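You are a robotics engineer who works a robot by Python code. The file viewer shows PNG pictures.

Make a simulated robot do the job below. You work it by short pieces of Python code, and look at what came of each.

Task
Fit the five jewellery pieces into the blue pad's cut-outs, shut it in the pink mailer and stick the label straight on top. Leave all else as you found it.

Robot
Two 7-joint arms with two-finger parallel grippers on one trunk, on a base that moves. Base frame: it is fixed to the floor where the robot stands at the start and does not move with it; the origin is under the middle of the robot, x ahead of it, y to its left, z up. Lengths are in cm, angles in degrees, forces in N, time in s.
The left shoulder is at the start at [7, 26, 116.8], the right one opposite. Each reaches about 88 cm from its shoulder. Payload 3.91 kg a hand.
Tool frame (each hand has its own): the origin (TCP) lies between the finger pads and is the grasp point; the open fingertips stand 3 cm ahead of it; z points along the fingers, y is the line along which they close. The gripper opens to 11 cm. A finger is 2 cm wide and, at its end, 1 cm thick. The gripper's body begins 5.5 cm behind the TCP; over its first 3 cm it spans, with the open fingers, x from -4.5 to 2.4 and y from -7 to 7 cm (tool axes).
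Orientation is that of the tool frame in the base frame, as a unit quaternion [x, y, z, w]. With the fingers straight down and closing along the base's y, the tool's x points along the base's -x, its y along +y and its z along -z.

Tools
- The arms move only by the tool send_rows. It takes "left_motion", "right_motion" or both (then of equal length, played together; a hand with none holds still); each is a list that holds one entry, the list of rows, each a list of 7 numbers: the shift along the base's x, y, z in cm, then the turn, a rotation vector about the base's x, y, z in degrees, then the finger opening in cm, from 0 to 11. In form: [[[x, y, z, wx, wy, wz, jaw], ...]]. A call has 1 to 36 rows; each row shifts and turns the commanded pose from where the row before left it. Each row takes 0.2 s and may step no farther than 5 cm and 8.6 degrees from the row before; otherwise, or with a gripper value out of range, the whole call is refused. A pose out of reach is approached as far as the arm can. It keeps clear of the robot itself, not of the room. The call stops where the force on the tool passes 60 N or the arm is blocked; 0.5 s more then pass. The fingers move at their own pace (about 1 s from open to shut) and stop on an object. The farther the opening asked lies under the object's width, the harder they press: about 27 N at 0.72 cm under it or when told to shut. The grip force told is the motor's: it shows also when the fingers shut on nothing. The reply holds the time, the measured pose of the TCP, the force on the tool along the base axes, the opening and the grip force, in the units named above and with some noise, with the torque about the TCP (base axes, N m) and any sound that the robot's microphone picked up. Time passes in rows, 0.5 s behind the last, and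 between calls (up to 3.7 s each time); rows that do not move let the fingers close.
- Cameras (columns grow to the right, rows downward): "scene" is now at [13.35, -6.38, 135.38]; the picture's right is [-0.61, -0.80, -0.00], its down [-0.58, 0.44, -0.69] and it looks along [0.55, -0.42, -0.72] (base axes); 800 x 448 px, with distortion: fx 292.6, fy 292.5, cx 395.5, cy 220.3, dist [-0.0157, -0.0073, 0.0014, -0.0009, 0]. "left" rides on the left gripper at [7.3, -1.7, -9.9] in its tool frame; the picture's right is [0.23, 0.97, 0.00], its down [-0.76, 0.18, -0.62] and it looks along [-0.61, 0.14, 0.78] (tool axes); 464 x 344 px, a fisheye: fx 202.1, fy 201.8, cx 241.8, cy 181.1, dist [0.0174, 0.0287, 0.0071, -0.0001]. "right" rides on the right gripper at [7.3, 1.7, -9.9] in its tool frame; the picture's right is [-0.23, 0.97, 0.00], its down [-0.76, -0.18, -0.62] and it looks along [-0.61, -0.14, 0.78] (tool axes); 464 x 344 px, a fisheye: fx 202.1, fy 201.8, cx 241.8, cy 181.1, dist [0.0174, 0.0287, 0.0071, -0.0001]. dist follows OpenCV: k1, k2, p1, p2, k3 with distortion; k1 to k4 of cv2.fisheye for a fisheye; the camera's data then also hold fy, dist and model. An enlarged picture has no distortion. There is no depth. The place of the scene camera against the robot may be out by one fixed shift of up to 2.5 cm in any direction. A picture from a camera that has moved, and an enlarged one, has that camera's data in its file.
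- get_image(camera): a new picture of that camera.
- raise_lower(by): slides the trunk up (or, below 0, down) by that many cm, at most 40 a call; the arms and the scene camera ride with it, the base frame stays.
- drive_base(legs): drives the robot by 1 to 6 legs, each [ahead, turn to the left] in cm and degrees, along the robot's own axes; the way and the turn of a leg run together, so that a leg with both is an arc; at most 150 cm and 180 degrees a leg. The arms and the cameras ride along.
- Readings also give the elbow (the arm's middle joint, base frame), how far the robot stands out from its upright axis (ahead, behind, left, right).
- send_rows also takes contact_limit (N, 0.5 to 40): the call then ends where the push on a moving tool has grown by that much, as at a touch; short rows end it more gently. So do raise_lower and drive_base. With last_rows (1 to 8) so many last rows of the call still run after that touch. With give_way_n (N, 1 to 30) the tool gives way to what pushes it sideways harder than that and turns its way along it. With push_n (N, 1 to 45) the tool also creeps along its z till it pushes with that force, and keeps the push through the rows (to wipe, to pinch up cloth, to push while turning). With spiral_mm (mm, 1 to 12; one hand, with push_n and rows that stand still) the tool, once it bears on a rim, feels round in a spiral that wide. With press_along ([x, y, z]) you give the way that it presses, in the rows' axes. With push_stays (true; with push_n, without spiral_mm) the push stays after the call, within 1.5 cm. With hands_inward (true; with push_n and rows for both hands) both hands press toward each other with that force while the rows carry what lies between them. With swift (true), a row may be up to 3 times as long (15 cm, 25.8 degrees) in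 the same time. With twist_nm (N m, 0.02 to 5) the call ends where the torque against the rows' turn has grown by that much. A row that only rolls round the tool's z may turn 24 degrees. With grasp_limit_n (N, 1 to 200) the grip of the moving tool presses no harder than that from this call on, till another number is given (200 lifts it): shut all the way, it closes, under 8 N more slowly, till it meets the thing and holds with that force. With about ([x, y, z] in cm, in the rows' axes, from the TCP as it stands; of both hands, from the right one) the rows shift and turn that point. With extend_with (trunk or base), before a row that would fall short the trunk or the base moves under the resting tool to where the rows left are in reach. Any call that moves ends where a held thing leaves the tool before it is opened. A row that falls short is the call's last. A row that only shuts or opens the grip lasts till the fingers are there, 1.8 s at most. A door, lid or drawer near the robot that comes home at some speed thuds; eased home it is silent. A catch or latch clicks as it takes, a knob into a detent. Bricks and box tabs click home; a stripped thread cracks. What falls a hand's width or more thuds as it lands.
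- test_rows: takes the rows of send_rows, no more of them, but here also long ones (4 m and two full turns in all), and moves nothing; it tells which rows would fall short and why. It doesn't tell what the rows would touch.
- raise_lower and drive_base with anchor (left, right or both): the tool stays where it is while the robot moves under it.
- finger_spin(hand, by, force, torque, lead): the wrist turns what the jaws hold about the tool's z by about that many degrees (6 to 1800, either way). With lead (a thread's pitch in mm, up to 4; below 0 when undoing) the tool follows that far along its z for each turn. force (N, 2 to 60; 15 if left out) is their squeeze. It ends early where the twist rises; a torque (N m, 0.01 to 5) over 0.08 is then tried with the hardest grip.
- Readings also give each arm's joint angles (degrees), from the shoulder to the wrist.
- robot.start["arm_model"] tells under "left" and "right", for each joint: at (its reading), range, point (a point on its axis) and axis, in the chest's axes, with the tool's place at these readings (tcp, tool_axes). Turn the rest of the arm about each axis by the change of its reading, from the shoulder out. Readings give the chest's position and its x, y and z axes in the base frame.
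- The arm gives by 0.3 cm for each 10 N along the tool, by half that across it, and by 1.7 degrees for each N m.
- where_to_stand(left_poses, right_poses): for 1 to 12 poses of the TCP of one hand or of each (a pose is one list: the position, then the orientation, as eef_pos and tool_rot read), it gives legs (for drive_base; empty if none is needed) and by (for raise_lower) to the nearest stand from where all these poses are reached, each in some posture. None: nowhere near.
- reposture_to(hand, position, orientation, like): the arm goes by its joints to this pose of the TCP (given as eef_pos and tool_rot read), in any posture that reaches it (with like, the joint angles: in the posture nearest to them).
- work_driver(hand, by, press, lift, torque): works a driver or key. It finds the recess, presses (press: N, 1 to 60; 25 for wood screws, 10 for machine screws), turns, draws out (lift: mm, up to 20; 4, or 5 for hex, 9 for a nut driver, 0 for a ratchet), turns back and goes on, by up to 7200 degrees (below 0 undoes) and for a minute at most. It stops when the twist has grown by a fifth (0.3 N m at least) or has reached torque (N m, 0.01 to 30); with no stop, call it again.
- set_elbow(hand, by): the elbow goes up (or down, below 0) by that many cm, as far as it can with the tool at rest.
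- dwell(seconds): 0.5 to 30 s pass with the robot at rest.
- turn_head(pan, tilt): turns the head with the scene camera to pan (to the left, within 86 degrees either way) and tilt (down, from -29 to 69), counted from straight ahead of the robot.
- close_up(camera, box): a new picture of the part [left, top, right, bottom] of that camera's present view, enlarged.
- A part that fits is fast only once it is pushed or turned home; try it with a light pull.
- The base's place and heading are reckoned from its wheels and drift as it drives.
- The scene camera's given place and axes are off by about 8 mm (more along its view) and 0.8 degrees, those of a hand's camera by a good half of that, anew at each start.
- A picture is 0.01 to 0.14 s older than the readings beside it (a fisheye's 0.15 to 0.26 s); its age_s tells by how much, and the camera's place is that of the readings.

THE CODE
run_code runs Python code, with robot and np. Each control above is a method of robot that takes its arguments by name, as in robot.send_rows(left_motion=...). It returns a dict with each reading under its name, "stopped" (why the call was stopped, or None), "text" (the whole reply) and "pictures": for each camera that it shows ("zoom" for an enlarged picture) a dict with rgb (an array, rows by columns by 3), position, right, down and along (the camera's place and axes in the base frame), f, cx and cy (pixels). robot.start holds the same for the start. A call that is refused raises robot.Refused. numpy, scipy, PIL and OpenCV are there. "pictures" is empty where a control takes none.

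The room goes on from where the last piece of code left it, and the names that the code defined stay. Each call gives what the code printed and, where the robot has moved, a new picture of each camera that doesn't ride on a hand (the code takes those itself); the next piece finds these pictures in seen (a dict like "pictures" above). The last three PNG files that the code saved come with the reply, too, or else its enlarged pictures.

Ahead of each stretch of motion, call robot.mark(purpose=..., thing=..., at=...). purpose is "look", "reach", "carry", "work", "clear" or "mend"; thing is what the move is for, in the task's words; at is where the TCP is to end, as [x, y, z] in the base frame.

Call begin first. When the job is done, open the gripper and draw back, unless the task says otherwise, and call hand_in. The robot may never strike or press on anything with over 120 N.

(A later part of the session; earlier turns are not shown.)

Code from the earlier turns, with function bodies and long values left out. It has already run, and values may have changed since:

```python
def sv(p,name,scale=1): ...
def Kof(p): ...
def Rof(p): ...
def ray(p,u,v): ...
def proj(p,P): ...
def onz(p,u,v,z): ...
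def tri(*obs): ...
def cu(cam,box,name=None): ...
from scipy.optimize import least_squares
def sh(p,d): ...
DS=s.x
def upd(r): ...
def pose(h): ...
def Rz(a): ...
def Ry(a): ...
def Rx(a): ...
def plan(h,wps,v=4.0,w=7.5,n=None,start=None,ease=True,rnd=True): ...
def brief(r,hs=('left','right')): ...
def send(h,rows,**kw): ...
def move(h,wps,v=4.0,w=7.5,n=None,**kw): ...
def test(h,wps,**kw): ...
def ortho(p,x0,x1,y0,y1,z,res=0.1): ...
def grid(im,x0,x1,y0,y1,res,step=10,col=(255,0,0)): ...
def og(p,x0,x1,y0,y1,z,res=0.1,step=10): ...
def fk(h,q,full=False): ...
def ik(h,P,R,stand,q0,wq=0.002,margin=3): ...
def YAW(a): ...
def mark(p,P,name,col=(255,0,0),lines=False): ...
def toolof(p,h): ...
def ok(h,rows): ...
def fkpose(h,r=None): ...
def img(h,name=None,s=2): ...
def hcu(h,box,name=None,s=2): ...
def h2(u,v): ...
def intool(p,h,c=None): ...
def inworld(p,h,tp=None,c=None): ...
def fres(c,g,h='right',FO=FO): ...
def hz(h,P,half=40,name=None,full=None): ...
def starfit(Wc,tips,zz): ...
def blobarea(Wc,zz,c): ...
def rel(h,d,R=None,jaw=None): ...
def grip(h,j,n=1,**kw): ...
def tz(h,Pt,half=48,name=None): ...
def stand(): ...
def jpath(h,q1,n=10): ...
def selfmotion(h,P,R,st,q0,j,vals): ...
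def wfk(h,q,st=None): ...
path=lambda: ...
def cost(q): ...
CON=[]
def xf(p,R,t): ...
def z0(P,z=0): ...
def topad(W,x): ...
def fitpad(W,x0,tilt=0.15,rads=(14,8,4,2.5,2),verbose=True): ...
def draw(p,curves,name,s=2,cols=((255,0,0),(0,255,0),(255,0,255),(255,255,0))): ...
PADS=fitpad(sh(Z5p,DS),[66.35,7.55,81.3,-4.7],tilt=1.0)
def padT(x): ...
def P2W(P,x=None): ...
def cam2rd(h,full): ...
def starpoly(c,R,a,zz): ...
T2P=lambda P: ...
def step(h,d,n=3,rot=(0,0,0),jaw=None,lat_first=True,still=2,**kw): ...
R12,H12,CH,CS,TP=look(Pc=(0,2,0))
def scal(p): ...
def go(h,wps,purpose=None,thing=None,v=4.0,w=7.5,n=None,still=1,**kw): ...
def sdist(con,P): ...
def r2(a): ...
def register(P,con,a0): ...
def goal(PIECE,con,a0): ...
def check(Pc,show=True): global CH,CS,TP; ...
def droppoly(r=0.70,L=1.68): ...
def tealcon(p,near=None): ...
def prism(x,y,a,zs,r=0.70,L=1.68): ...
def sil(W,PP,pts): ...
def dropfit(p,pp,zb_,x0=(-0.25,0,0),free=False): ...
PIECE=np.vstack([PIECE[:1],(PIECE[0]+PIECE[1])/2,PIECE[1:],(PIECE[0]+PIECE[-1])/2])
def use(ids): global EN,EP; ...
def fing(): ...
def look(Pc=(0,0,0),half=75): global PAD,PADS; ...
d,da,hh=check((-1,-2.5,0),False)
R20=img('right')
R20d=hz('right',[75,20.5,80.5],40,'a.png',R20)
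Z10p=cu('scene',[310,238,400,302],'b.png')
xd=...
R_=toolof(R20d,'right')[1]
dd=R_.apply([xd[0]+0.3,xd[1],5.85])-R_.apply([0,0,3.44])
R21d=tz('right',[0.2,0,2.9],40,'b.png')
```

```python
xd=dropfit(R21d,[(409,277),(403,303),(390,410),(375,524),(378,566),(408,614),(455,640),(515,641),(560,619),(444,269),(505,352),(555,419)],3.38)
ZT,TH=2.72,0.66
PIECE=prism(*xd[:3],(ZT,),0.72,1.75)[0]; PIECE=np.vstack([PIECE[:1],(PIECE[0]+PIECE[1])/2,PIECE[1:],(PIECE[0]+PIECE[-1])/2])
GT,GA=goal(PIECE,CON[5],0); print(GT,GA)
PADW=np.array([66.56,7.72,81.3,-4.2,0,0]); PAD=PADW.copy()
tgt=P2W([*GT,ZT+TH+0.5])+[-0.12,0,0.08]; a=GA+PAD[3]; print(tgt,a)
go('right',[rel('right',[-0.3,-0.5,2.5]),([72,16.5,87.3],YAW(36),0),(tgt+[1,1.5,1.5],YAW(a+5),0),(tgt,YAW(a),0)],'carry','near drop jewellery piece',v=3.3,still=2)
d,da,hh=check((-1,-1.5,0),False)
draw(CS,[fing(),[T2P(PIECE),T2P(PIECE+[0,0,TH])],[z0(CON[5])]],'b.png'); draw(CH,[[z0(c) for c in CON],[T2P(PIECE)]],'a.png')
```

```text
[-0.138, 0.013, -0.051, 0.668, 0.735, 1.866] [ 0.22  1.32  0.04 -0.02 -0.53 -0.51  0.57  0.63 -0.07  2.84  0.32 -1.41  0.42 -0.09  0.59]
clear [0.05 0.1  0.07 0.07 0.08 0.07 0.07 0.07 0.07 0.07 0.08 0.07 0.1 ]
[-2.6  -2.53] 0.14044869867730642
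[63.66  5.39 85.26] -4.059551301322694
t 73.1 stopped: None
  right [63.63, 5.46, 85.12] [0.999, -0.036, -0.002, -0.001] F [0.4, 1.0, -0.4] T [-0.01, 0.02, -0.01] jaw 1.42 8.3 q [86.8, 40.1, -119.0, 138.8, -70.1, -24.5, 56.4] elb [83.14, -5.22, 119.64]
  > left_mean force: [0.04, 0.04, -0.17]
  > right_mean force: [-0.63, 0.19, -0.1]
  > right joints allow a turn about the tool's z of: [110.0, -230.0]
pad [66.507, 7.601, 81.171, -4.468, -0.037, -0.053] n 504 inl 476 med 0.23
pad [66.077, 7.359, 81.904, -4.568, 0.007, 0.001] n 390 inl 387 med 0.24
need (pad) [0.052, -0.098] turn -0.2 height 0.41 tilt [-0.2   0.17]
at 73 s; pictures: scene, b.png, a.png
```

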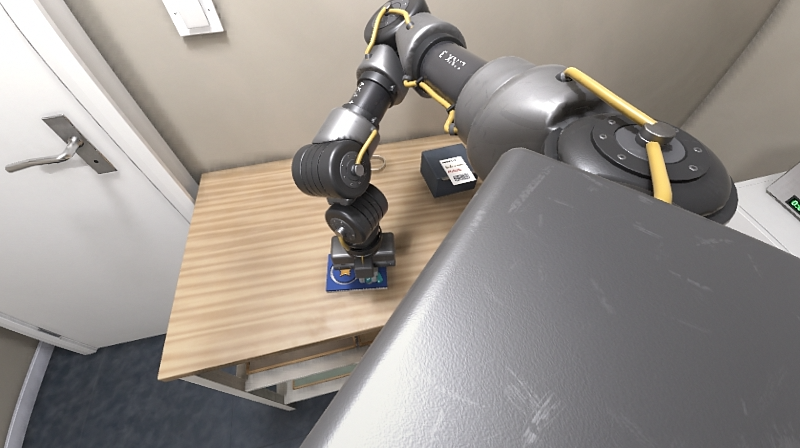

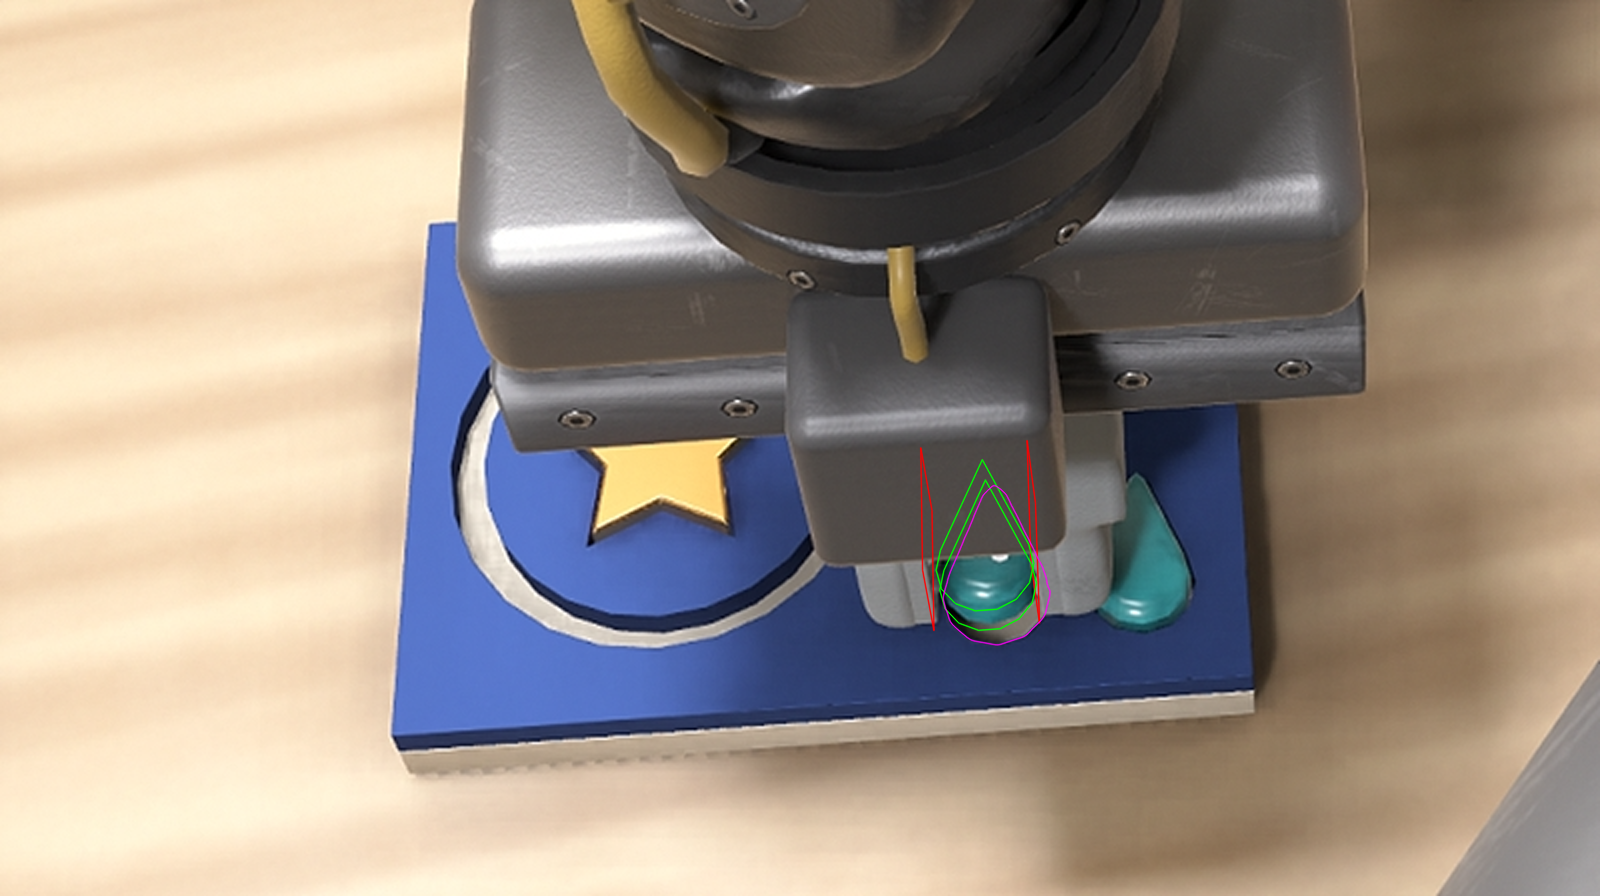

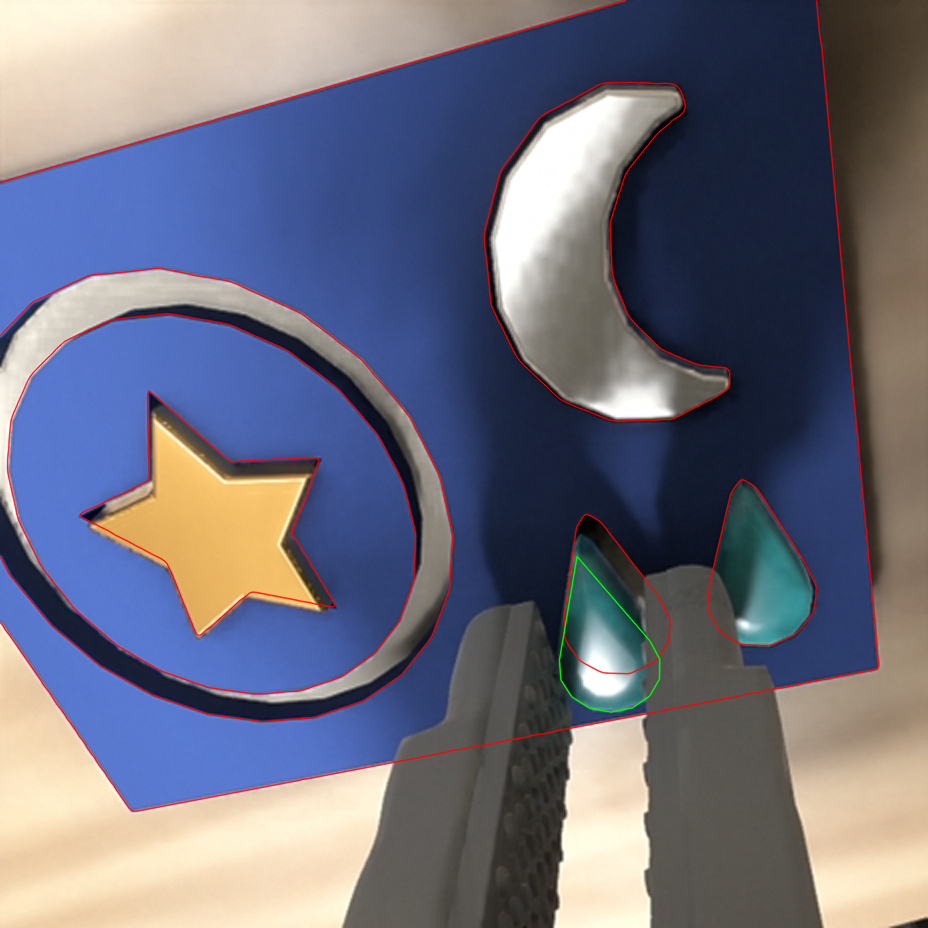

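```python
robot.mark(purpose='carry',thing='near drop jewellery piece',at=[63.6,5.4,84.5])
step('right',[0.02,-0.08,-0.27],2,rot=(0,0,da),still=1)
d,da,hh=check((-1,-1.5,0),False)
if np.linalg.norm(d)<0.08:
    step('right',d*0.8+[0,0,-(hh+0.33)],5,still=0,contact_limit=2.5)
    d,da,hh=check((-1,-1.5,0),False)
draw(CS,[[],[],[z0(CON[5])]],'b.png'); draw(CH,[[z0(CON[5])],[T2P(PIECE)]],'a.png')
```

```text
t 73.9 stopped: None
  right [63.51, 5.38, 84.89] [0.999, -0.036, -0.002, 0.0] F [0.3, 0.7, -0.1] T [0.01, 0.0, -0.01] jaw 1.42 8.0 q [86.5, 40.1, -119.0, 138.6, -70.0, -24.7, 56.0] elb [83.33, -5.04, 119.59]
  > right joints allow a turn about the tool's z of: [110.0, -220.0]
pad [66.478, 7.748, 81.29, -4.226, 0.002, -0.085] n 465 inl 437 med 0.23
pad [66.078, 7.366, 81.904, -4.564, 0.006, 0.002] n 390 inl 384 med 0.25
need (pad) [0.025, 0.044] turn -0.05 height 0.25 tilt [-0.26  0.05]
t 75.5 stopped: stopped in row 5 (right hand): the force on the tool changed by as much as was asked; the commanded pose now lies on the row's line, as far along as the tool got
  right [63.59, 5.37, 84.57] [0.999, -0.035, -0.003, 0.001] F [-0.4, 0.1, 1.2] T [-0.02, -0.03, -0.01] jaw 1.42 8.3 q [86.0, 40.2, -119.0, 138.0, -69.8, -24.9, 55.3] elb [82.9, -5.01, 118.9]
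  > right joints allow a turn about the tool's z of: [110.0, -220.0]
  > stopped in row 5 (right hand): the force on the tool changed by as much as was asked; the commanded pose now lies on the row's line, as far along as the tool got
pad [66.609, 7.623, 81.225, -4.124, 0.04, -0.082] n 456 inl 430 med 0.25
pad [66.066, 7.359, 81.91, -4.562, 0.006, 0.002] n 385 inl 379 med 0.24
need (pad) [0.009, -0.033] turn -0.07 height -0.14 tilt [-0.37 -0.03]
at 75 s; pictures: scene, b.png, a.png
```

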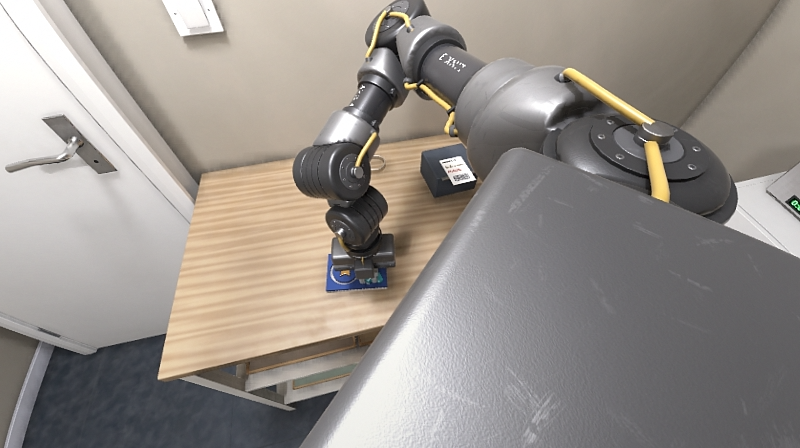

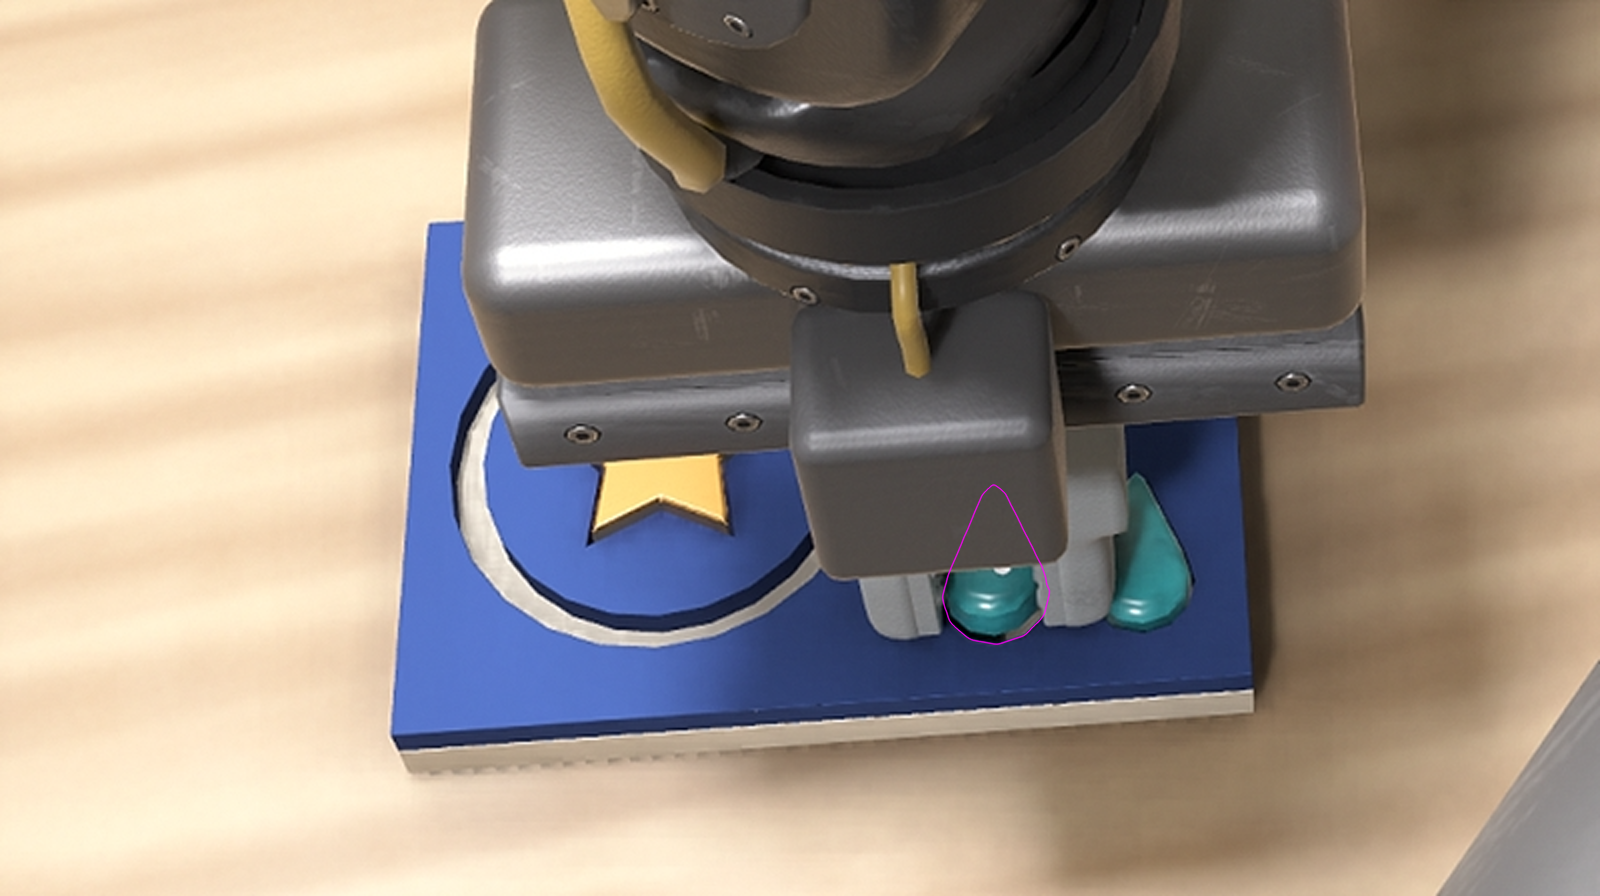

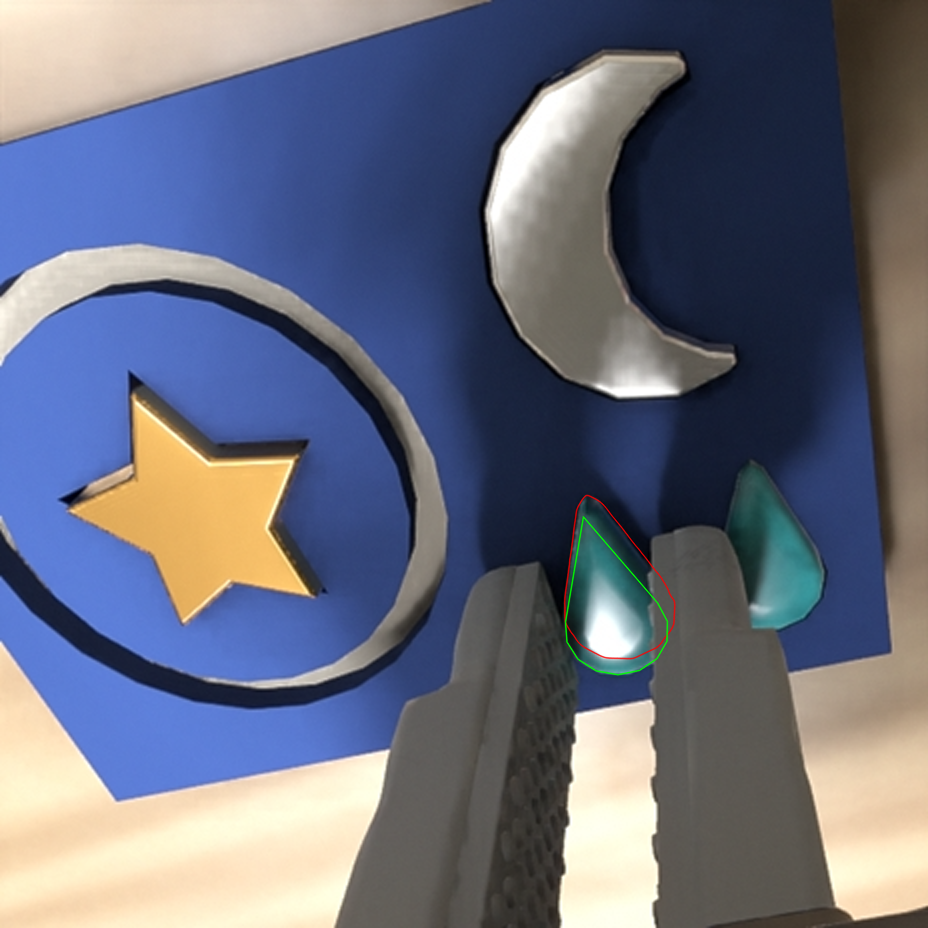

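```python
robot.mark(purpose='clear',thing='near drop jewellery piece',at=[63.6,5.4,84.6])
send('right',[[0,-0.02,0.05,0,0,0,1.85]])
Z11=cu('scene',[310,238,400,302],'c.png')
go('right',[rel('right',[0.2,0,1.6]),([68,5,88],YAW(-18),3),([96.5,0.8,88.5],YAW(-86),7.8),([100.1,0.4,86.4],YAW(-90),7.8)],'reach','bangle jewellery piece')
R22=img('right'); R22b=hz('right',[100.4,0.4,80.8],58,'a.png',R22)
Z11p=cu('scene',[310,238,400,302],'b.png'); print(toolof(R22b,'right')[0],fkpose('right')[0])
```

```text
t 77.1 stopped: None
  right [63.78, 5.23, 84.69] [0.999, -0.035, -0.003, 0.001] F [-0.6, -0.2, 0.1] T [-0.01, -0.01, 0.02] jaw 2.02 0.0 q [86.0, 40.5, -118.9, 138.0, -69.8, -24.8, 55.0] elb [83.4, -5.3, 119.02]
  > right joints allow a turn about the tool's z of: [110.0, -220.0]
t 80.8 stopped: None
  right [99.72, 0.7, 86.38] [-0.706, 0.708, -0.004, 0.0] F [-0.9, -0.6, -0.1] T [-0.01, 0.01, -0.01] jaw 7.89 0.1 q [89.6, 54.9, -115.0, 65.7, -66.8, 9.5, 60.2] elb [83.87, -14.69, 121.76]
  > right joints allow a turn about the tool's z of: [120.0, -240.0]
[99.92  0.69 86.31] [99.75  0.58 86.31]
at 81 s; pictures: scene, c.png, a.png, b.png
```

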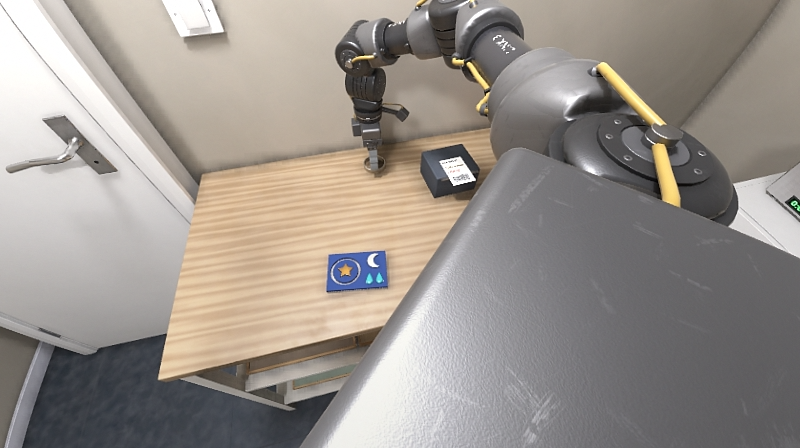

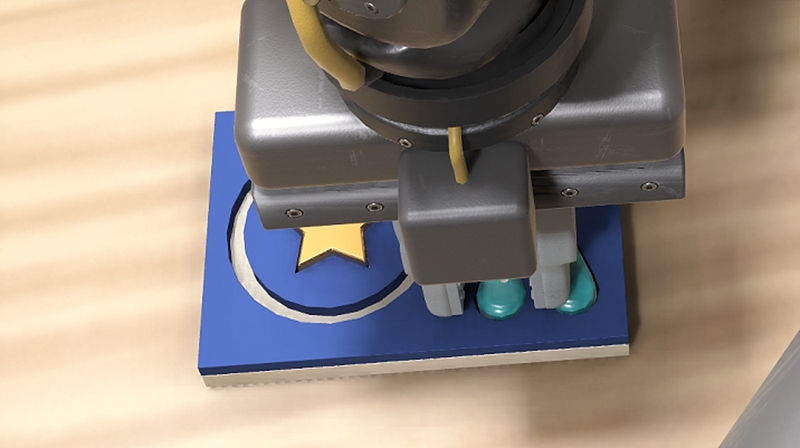

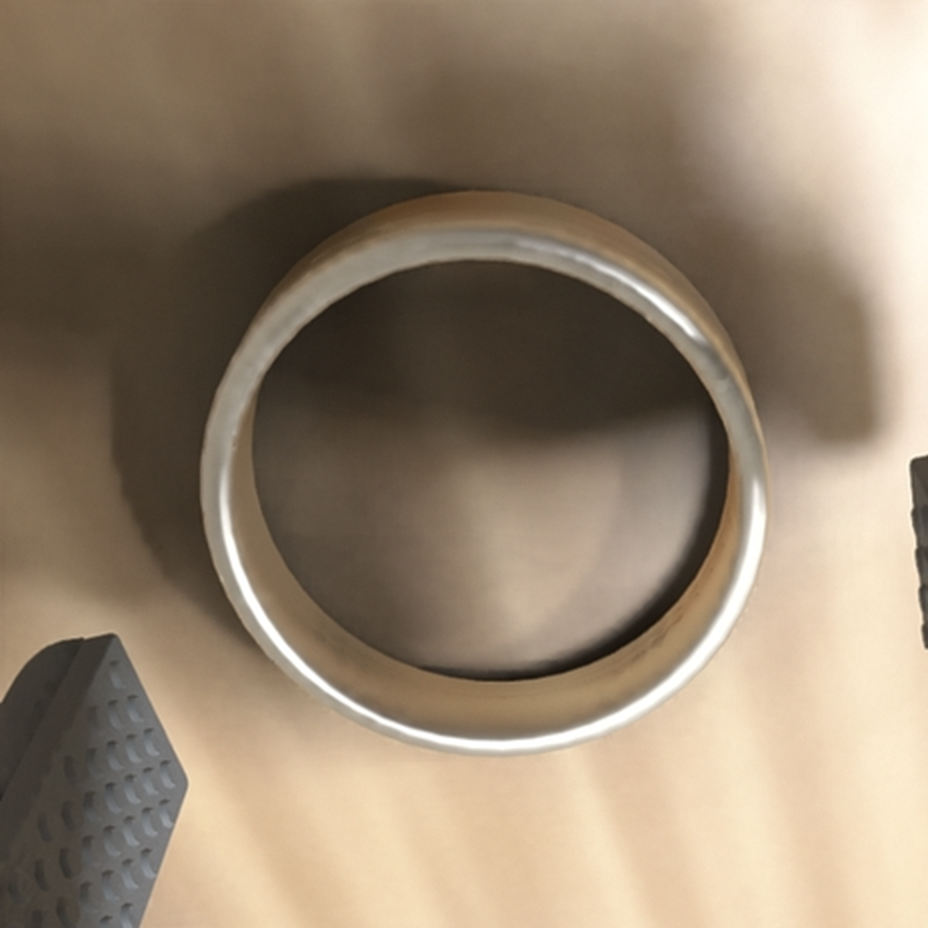

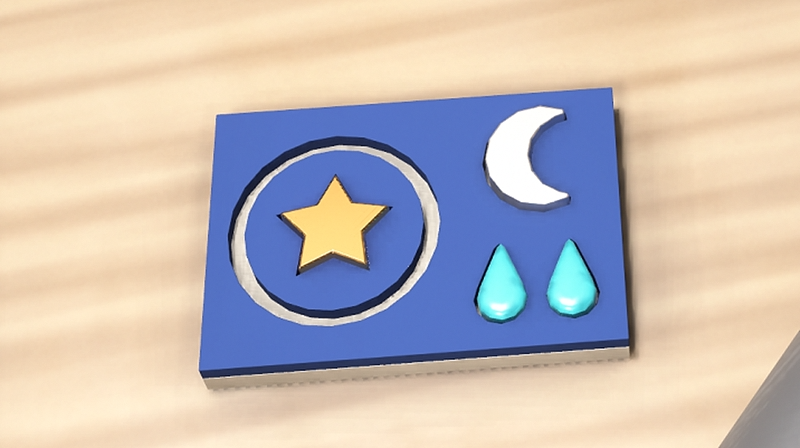

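```python
def circ(x,y,r_,z_,n=72):
    t=np.linspace(0,2*np.pi,n,endpoint=False); return np.stack([x+r_*np.cos(t),y+r_*np.sin(t),np.full(n,z_)],1)
def ringfit(p,outer,inner,zb_):
    Wt=intool(p,'right'); o=np.array([h2(*a) for a in outer]); i_=np.array([h2(*a) for a in inner])
    f=lambda x: np.r_[sil(Wt,[circ(x[0],x[1],x[2],zb_),circ(x[0],x[1],x[2],zb_-x[4])],o),np.maximum(sil(Wt,[circ(x[0],x[1],x[3],zb_)],i_),sil(Wt,[circ(x[0],x[1],x[3],zb_-x[4])],i_))]
    s=least_squares(f,[0,0,3.15,2.85,1.3]); print(np.round(s.x,3).tolist(),f(s.x)); return s.x
xb=ringfit(R22b,[(480,190),(600,218),(700,296),(758,425),(768,505),(725,640),(620,729),(505,756),(380,733),(260,650),(200,490),(232,355),(340,232)],[(470,260),(620,297),(712,398),(728,470),(670,604),(510,681),(350,635),(252,450),(300,330)],6.36-0.08)
R_=toolof(R22b,'right')[1]; dd=R_.apply([xb[0],xb[1],6.36])-R_.apply([0,0,3.8]); print(dd)
assert 1.0<xb[4]<1.6 and np.linalg.norm(dd[:2])<1.6
robot.mark(purpose='reach',thing='bangle jewellery piece',at=[round(float(v),1) for v in pose('right')[0]+dd])
rv=np.degrees((YAW(-90)*pose('right')[1].inv()).as_rotvec())
r=step('right',dd,4,rot=rv,jaw=7.3,still=0)
grip('right',0,grasp_limit_n=12)
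R23b=tz('right',[0.2,0,3],70,'b.png')
PADS0=fitpad(sh(Z11p,DS),PADS,tilt=0.05,rads=(5,3,2))
```

```text
[0.357, -0.358, 3.159, 2.825, 1.256] [ 0.56 -0.23 -0.17 -0.14 -0.64  0.06  0.51  0.15 -0.52  1.05 -0.18  0.79 -1.01  0.12  1.57 -0.06 -0.13 -1.01  0.55  0.56 -1.22 -0.49]
[ 0.37 -0.37 -2.56]
t 82.2 stopped: None
  right [100.29, 0.19, 83.77] [-0.707, 0.707, 0.002, -0.001] F [-0.4, 0.2, -0.7] T [0.03, -0.03, -0.06] jaw 7.28 0.1 q [87.7, 53.7, -118.2, 62.5, -62.3, 12.4, 59.5] elb [83.69, -13.74, 120.44]
  > right joints allow a turn about the tool's z of: [120.0, -240.0]
t 83.3 stopped: None
  right [100.24, 0.2, 83.82] [-0.707, 0.707, 0.003, -0.001] F [0.1, -0.2, 0.5] T [0.02, 0.0, 0.02] jaw 6.29 11.3 q [87.7, 53.7, -118.1, 62.6, -62.4, 12.4, 59.5] elb [83.69, -13.74, 120.44]
  > left_mean force: [0.06, -0.24, 0.24]
  > right_mean force: [-0.22, -0.01, 0.39]
  > right joints allow a turn about the tool's z of: [120.0, -240.0]
pad [66.102, 7.312, 81.859, -4.213, -0.004, 0.065] n 791 inl 774 med 0.24
at 83 s; pictures: scene, b.png
```

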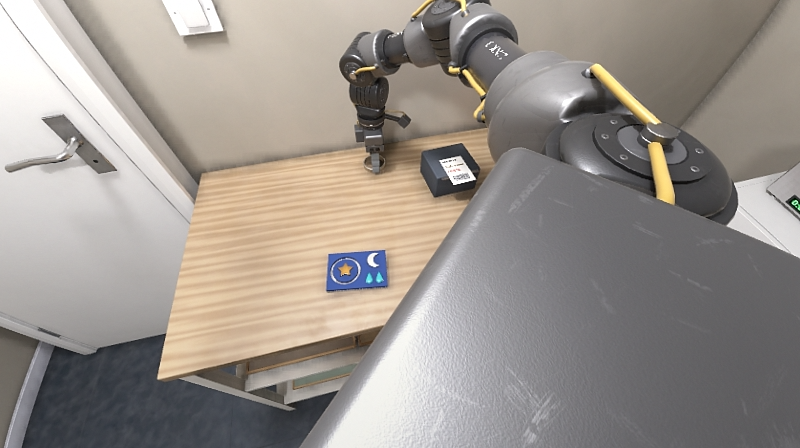

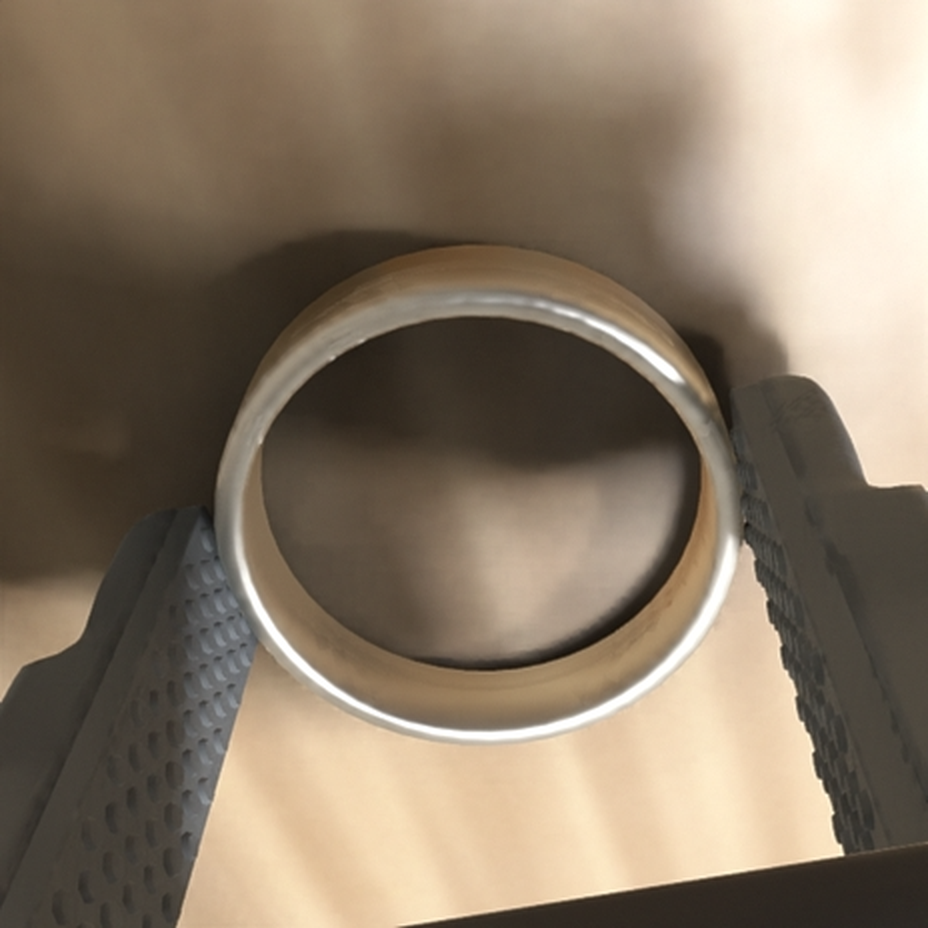

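```python
xb=ringfit(R23b,[(480,244),(600,274),(680,335),(731,440),(742,520),(700,637),(600,721),(485,744),(370,725),(265,647),(215,520),(240,418),(330,293)],[(470,317),(610,350),(690,432),(701,490),(640,608),(490,671),(340,628),(262,480),(310,378)],3.72)
ZT,TH=3.72-xb[4],xb[4]+0.08
PIECE=circ(xb[0],xb[1],xb[2],ZT,36)
GA=-90; GT=np.array([0.015,2.505])-YAW(GA).apply([xb[0],xb[1],0])[:2]
PADW=np.array([66.56,7.62,81.28,-4.0,0,0]); PAD=PADW.copy(); use([0,1,2])
tgt=P2W([*GT,ZT+TH+0.6])+[-0.12,0,0.08]; a=GA+PAD[3]; print(tgt,a)
go('right',[rel('right',[-0.7,0,2.8]),([96,1.2,88],YAW(-90),0),(tgt+[1.8,-0.4,1.8],YAW(a),0),(tgt,YAW(a),0)],'carry','bangle jewellery piece',still=2)
d,da,hh=check((0,0.5,0),False)
draw(CS,[[],[T2P(PIECE+[0,0,TH])]],'b.png'); draw(CH,[[z0(c) for c in CON[:3]],[T2P(PIECE)]],'a.png')
```

```text
[-0.075, 0.013, 3.149, 2.814, 1.229] [ 0.99  0.35  1.13  1.09 -0.7  -2.06  0.2  -0.14  1.37  0.37  0.17 -1.44 -1.17 -0.38  0.99 -0.01 -0.18 -1.66  0.23  2.16 -0.31 -0.59]
[66.64 10.04 85.76] -94.0
t 86.0 stopped: None
  right [66.77, 9.9, 85.83] [-0.682, 0.732, -0.002, -0.001] F [-0.8, 0.1, -0.1] T [-0.01, -0.03, 0.01] jaw 6.29 10.7 q [89.0, 39.0, -115.8, 129.3, -69.6, -17.0, 138.7] elb [83.2, -4.27, 120.91]
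  > left_mean force: [-0.48, 0.06, 0.19]
  > right_mean force: [0.07, 0.62, -0.69]
  > right joints allow a turn about the tool's z of: [30.0, -310.0]
pad [66.536, 7.588, 81.133, -4.103, 0.078, -0.03] n 196 inl 187 med 0.24
pad [66.079, 7.304, 81.911, -4.284, -0.002, 0.001] n 341 inl 331 med 0.24
need (pad) [-0.186, 0.171] turn 0.01 height 0.67 tilt [ 0.12 -0.3 ]
at 86 s; pictures: scene, b.png, a.png
```

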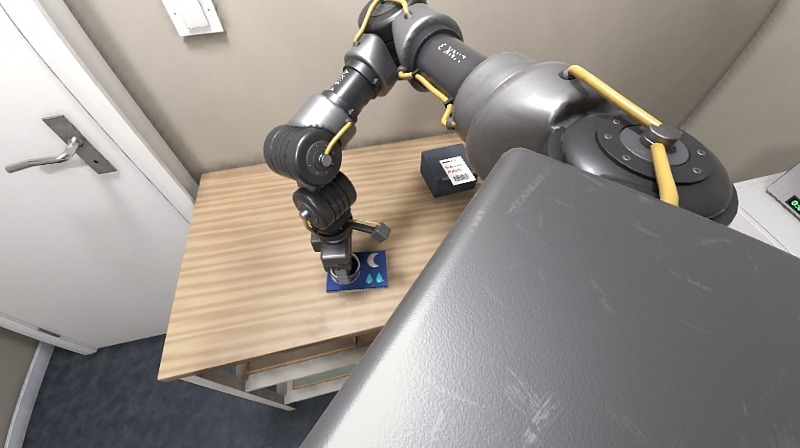

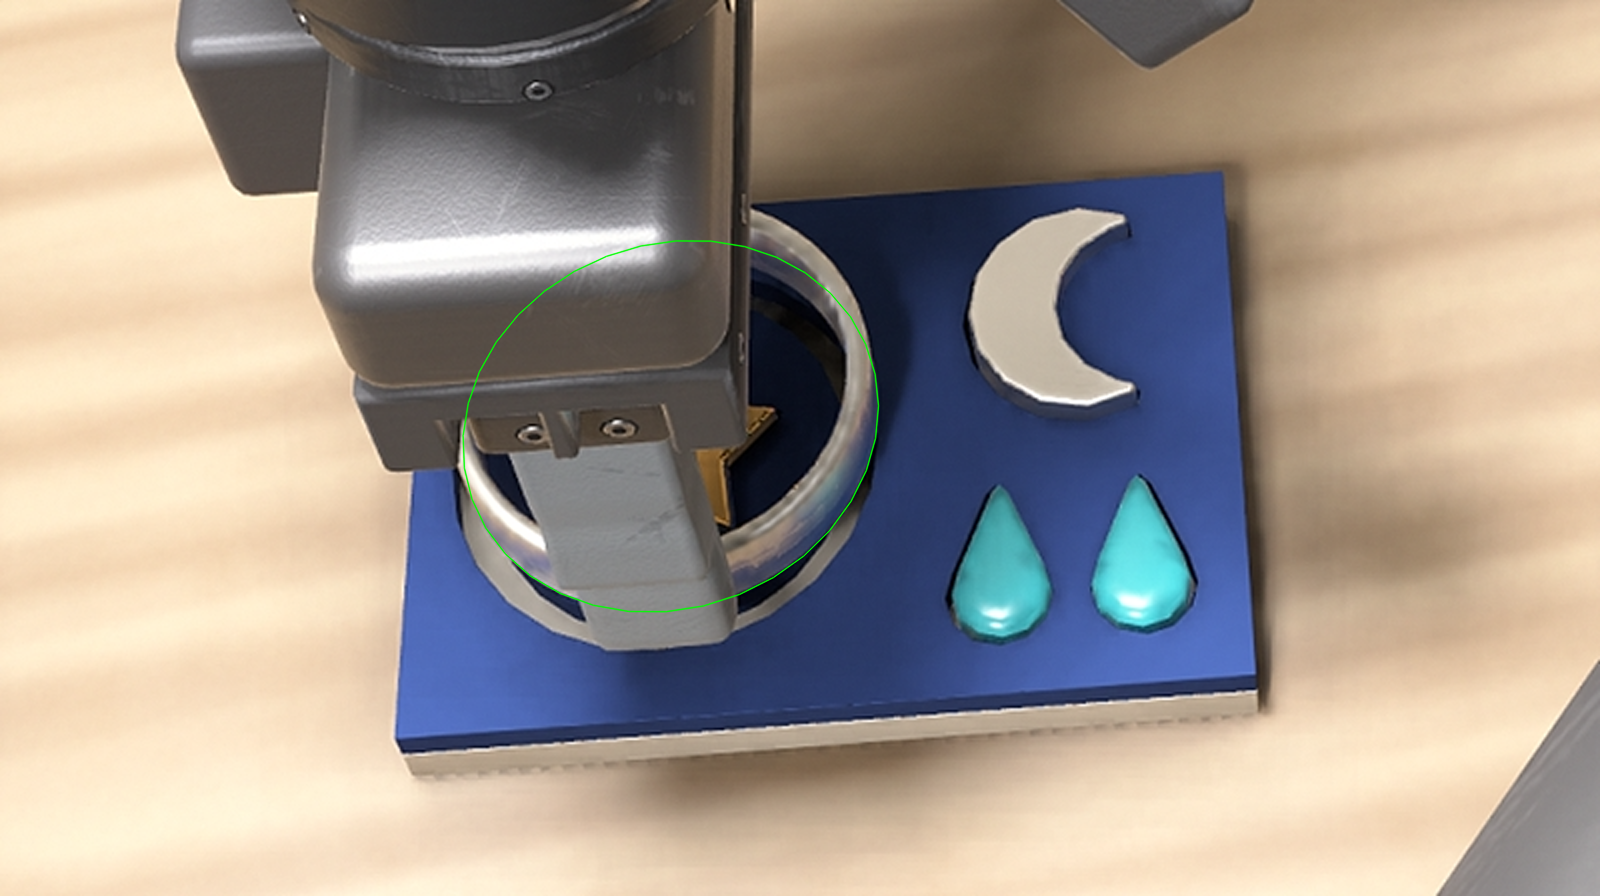

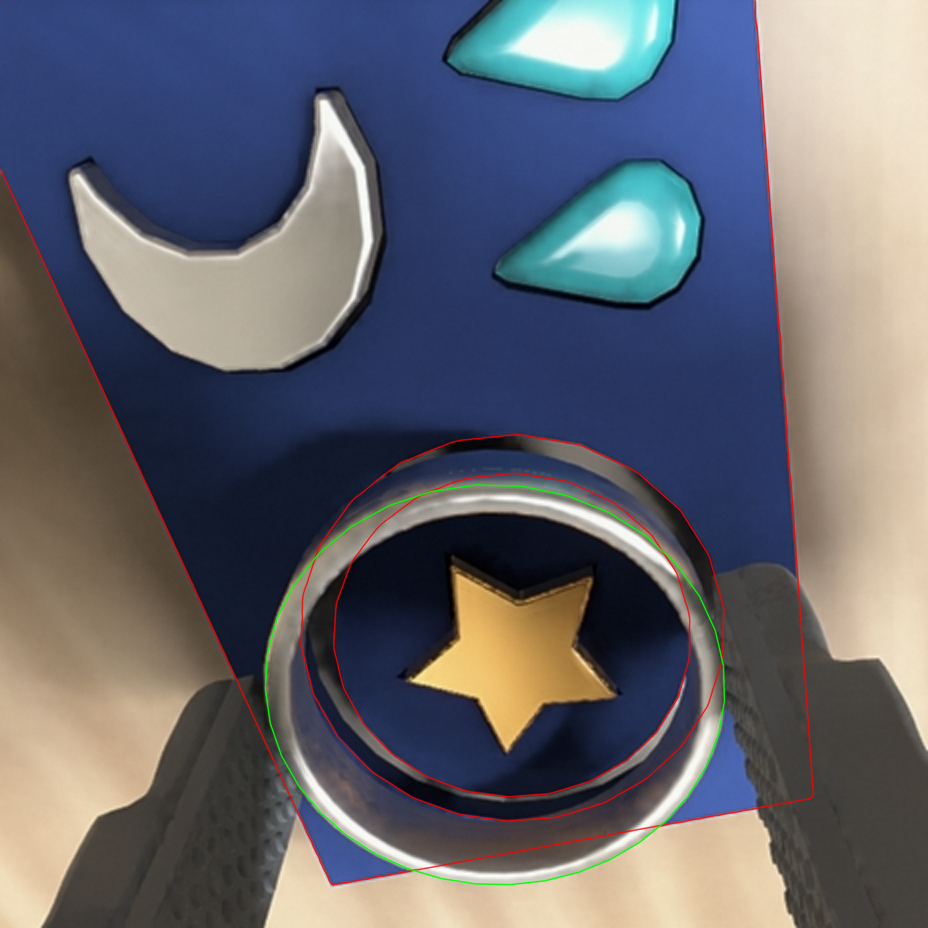

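```python
use([0])
def check(Pc,show=True,half=100):
    global CH,CS,TP
    _,_,CH,CS,TP=look(Pc=Pc,half=half)
    xa=TP[1].apply([1,0,0]); da=GA-np.degrees(np.arctan2(xa[1],xa[0])); tip=T2P([0,0,ZT+TH]); d=np.r_[GT-tip[:2],0]
    print('need (pad)',np.round(d[:2],3).tolist(),'turn',round(da,2),'height',round(tip[2],2),'tilt',np.degrees(TP[1].apply([0,0,1])[:2]))
    return Rz(PAD[3]).apply(d),da,tip[2]
d,da,hh=check((0,-1,0))
robot.mark(purpose='carry',thing='bangle jewellery piece',at=[66.6,10.1,84.6])
step('right',d*0.85+[0,0,-(hh-0.15)],2,still=1)
d,da,hh=check((0,-1,0))
if np.linalg.norm(d)<0.09:
    n=6; rows=[[*(d[:2]*0.9 if i==0 else (0,0)),-(hh+0.68)/n,0,0,0,0] for i in range(n)]
    send('right',[list(map(float,r_)) for r_ in rows],contact_limit=3)
    d,da,hh=check((0,-1,0))
draw(CS,[[],[T2P(PIECE)]],'b.png'); draw(CH,[[z0(c) for c in CON[:1]],[T2P(PIECE)]],'a.png')
```

```text
pad [66.545, 7.567, 81.14, -4.161, 0.054, -0.002] n 246 inl 246 med 0.19
pad [66.075, 7.305, 81.92, -4.285, -0.002, 0.002] n 264 inl 262 med 0.22
need (pad) [-0.172, 0.151] turn -0.05 height 0.66 tilt [ 0.14 -0.27]
t 86.8 stopped: None
  right [66.68, 10.13, 85.36] [-0.682, 0.732, -0.002, -0.001] F [0.3, 0.7, 0.2] T [0.0, 0.03, -0.01] jaw 6.29 10.9 q [88.1, 38.6, -115.8, 128.2, -69.3, -17.5, 138.1] elb [83.2, -3.97, 120.7]
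  > right joints allow a turn about the tool's z of: [30.0, -310.0]
pad [66.568, 7.557, 81.303, -4.074, -0.003, -0.029] n 249 inl 248 med 0.21
pad [66.083, 7.303, 81.91, -4.277, -0.001, 0.004] n 260 inl 253 med 0.01
need (pad) [-0.105, -0.141] turn -0.13 height 0.15 tilt [ 0.22 -0.29]
at 87 s; pictures: scene, b.png, a.png
```

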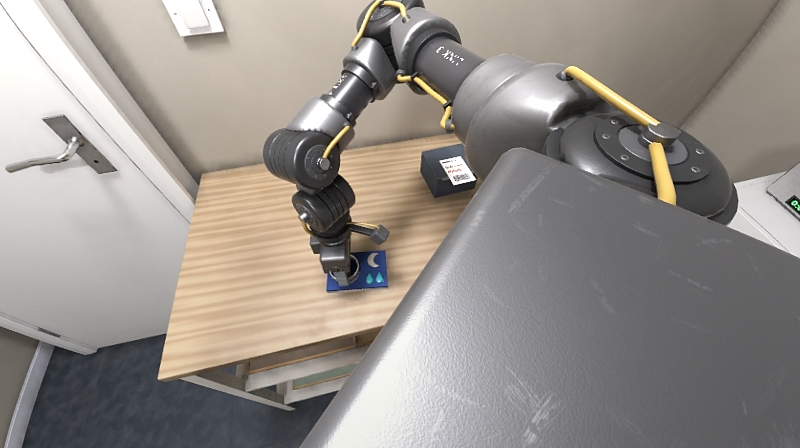

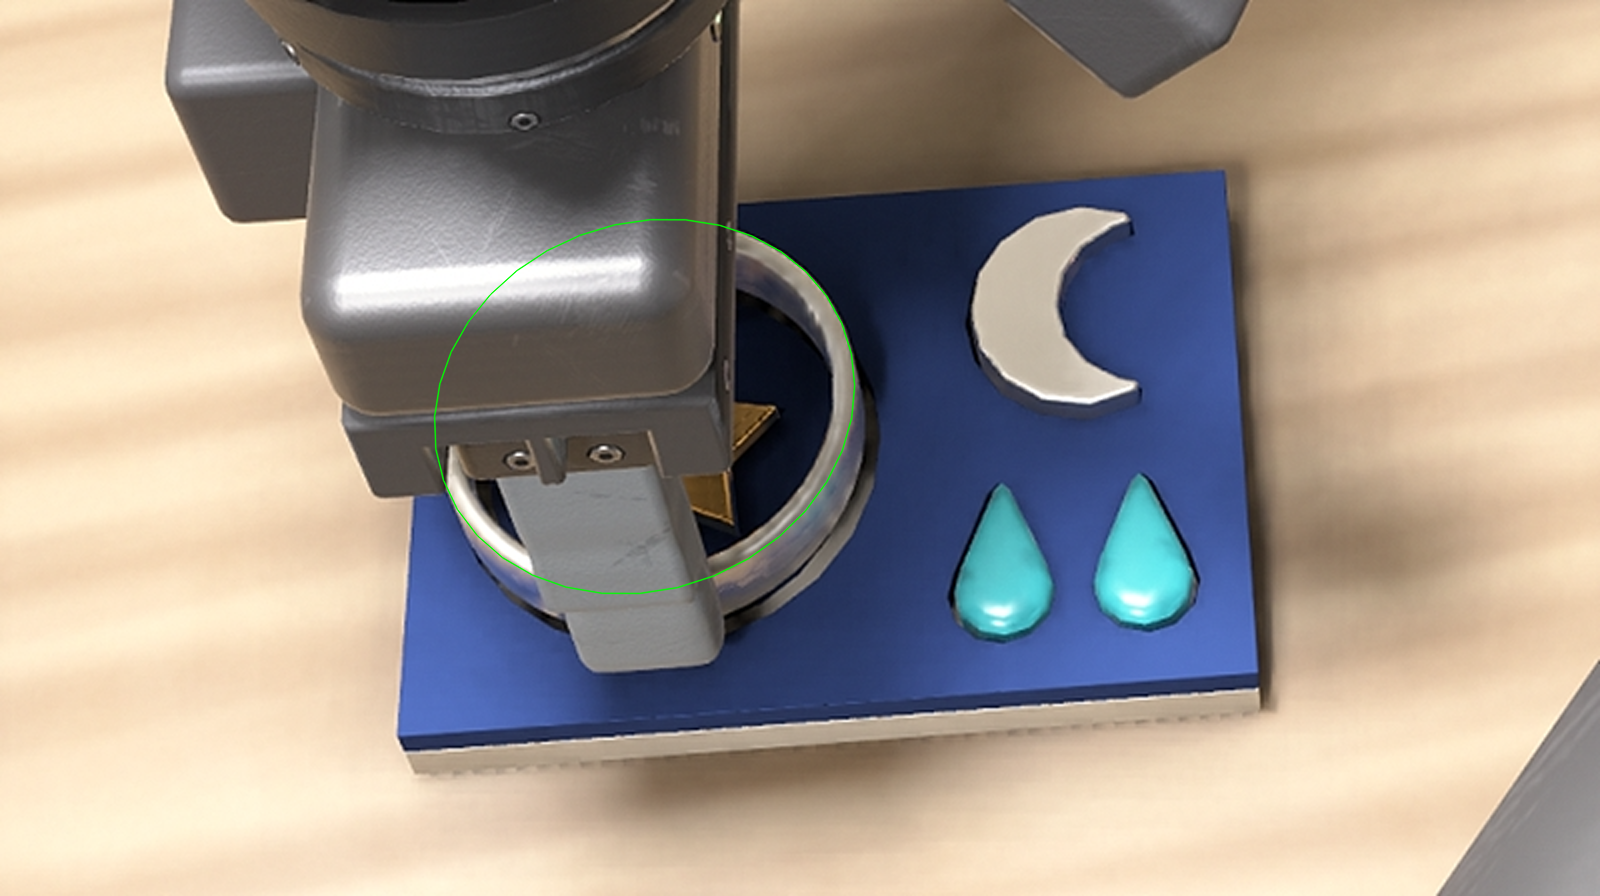

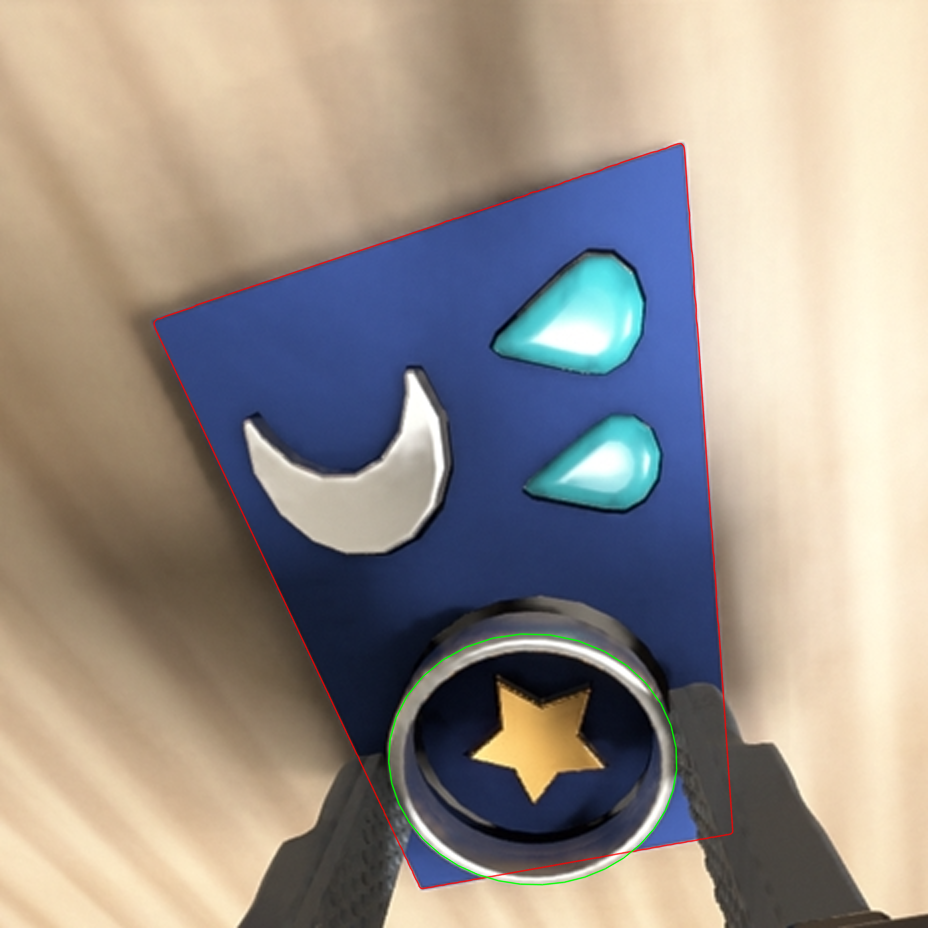

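```python
step('right',d+[0,0,-0.05],1,still=1)
d,da,hh=check((0,-1,0))
if np.linalg.norm(d)<0.09:
    n=6; rows=[[*(d[:2]*0.8 if i==0 else (0,0)),-(hh+0.68)/n,0,0,0,0] for i in range(n)]
    send('right',[list(map(float,r_)) for r_ in rows],contact_limit=3)
    d,da,hh=check((0,-1,0))
draw(CS,[[],[T2P(PIECE)]],'b.png')
Hm=hz('right',P2W([0,-3.5,0]),60,'a.png'); CHm=topad(inworld(Hm,'right'),PAD)
```

```text
t 87.4 stopped: None
  right [66.46, 9.91, 85.21] [-0.682, 0.731, -0.002, -0.001] F [-0.5, 1.1, -0.6] T [0.0, -0.01, -0.02] jaw 6.29 10.8 q [88.0, 38.6, -115.9, 128.6, -69.4, -17.8, 138.4] elb [83.25, -4.13, 120.4]
  > right joints allow a turn about the tool's z of: [30.0, -310.0]
pad [66.401, 7.633, 81.275, -4.046, 0.047, -0.027] n 254 inl 253 med 0.21
pad [66.084, 7.311, 81.913, -4.285, -0.002, 0.004] n 256 inl 251 med 0.02
need (pad) [0.0, 0.06] turn -0.09 height 0.0 tilt [ 0.26 -0.2 ]
t 89.3 stopped: stopped in row 6 (right hand): the force on the tool changed by as much as was asked; the commanded pose now lies on the row's line, as far along as the tool got
  right [66.56, 10.03, 84.64] [-0.682, 0.731, -0.002, -0.001] F [-0.8, 0.5, 0.7] T [0.01, 0.04, -0.01] jaw 6.29 10.2 q [87.2, 38.5, -115.9, 127.8, -69.0, -18.3, 137.7] elb [82.98, -3.96, 120.06]
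  > right joints allow a turn about the tool's z of: [30.0, -310.0]
  > stopped in row 6 (right hand): the force on the tool changed by as much as was asked; the commanded pose now lies on the row's line, as far along as the tool got
pad [66.494, 7.711, 81.228, -4.046, 0.058, -0.034] n 269 inl 267 med 0.23
pad [66.087, 7.316, 81.905, -4.287, -0.002, 0.004] n 253 inl 247 med 0.17
need (pad) [0.051, -0.057] turn -0.13 height -0.55 tilt [ 0.12 -0.23]
at 89 s; pictures: scene, b.png, a.png
```

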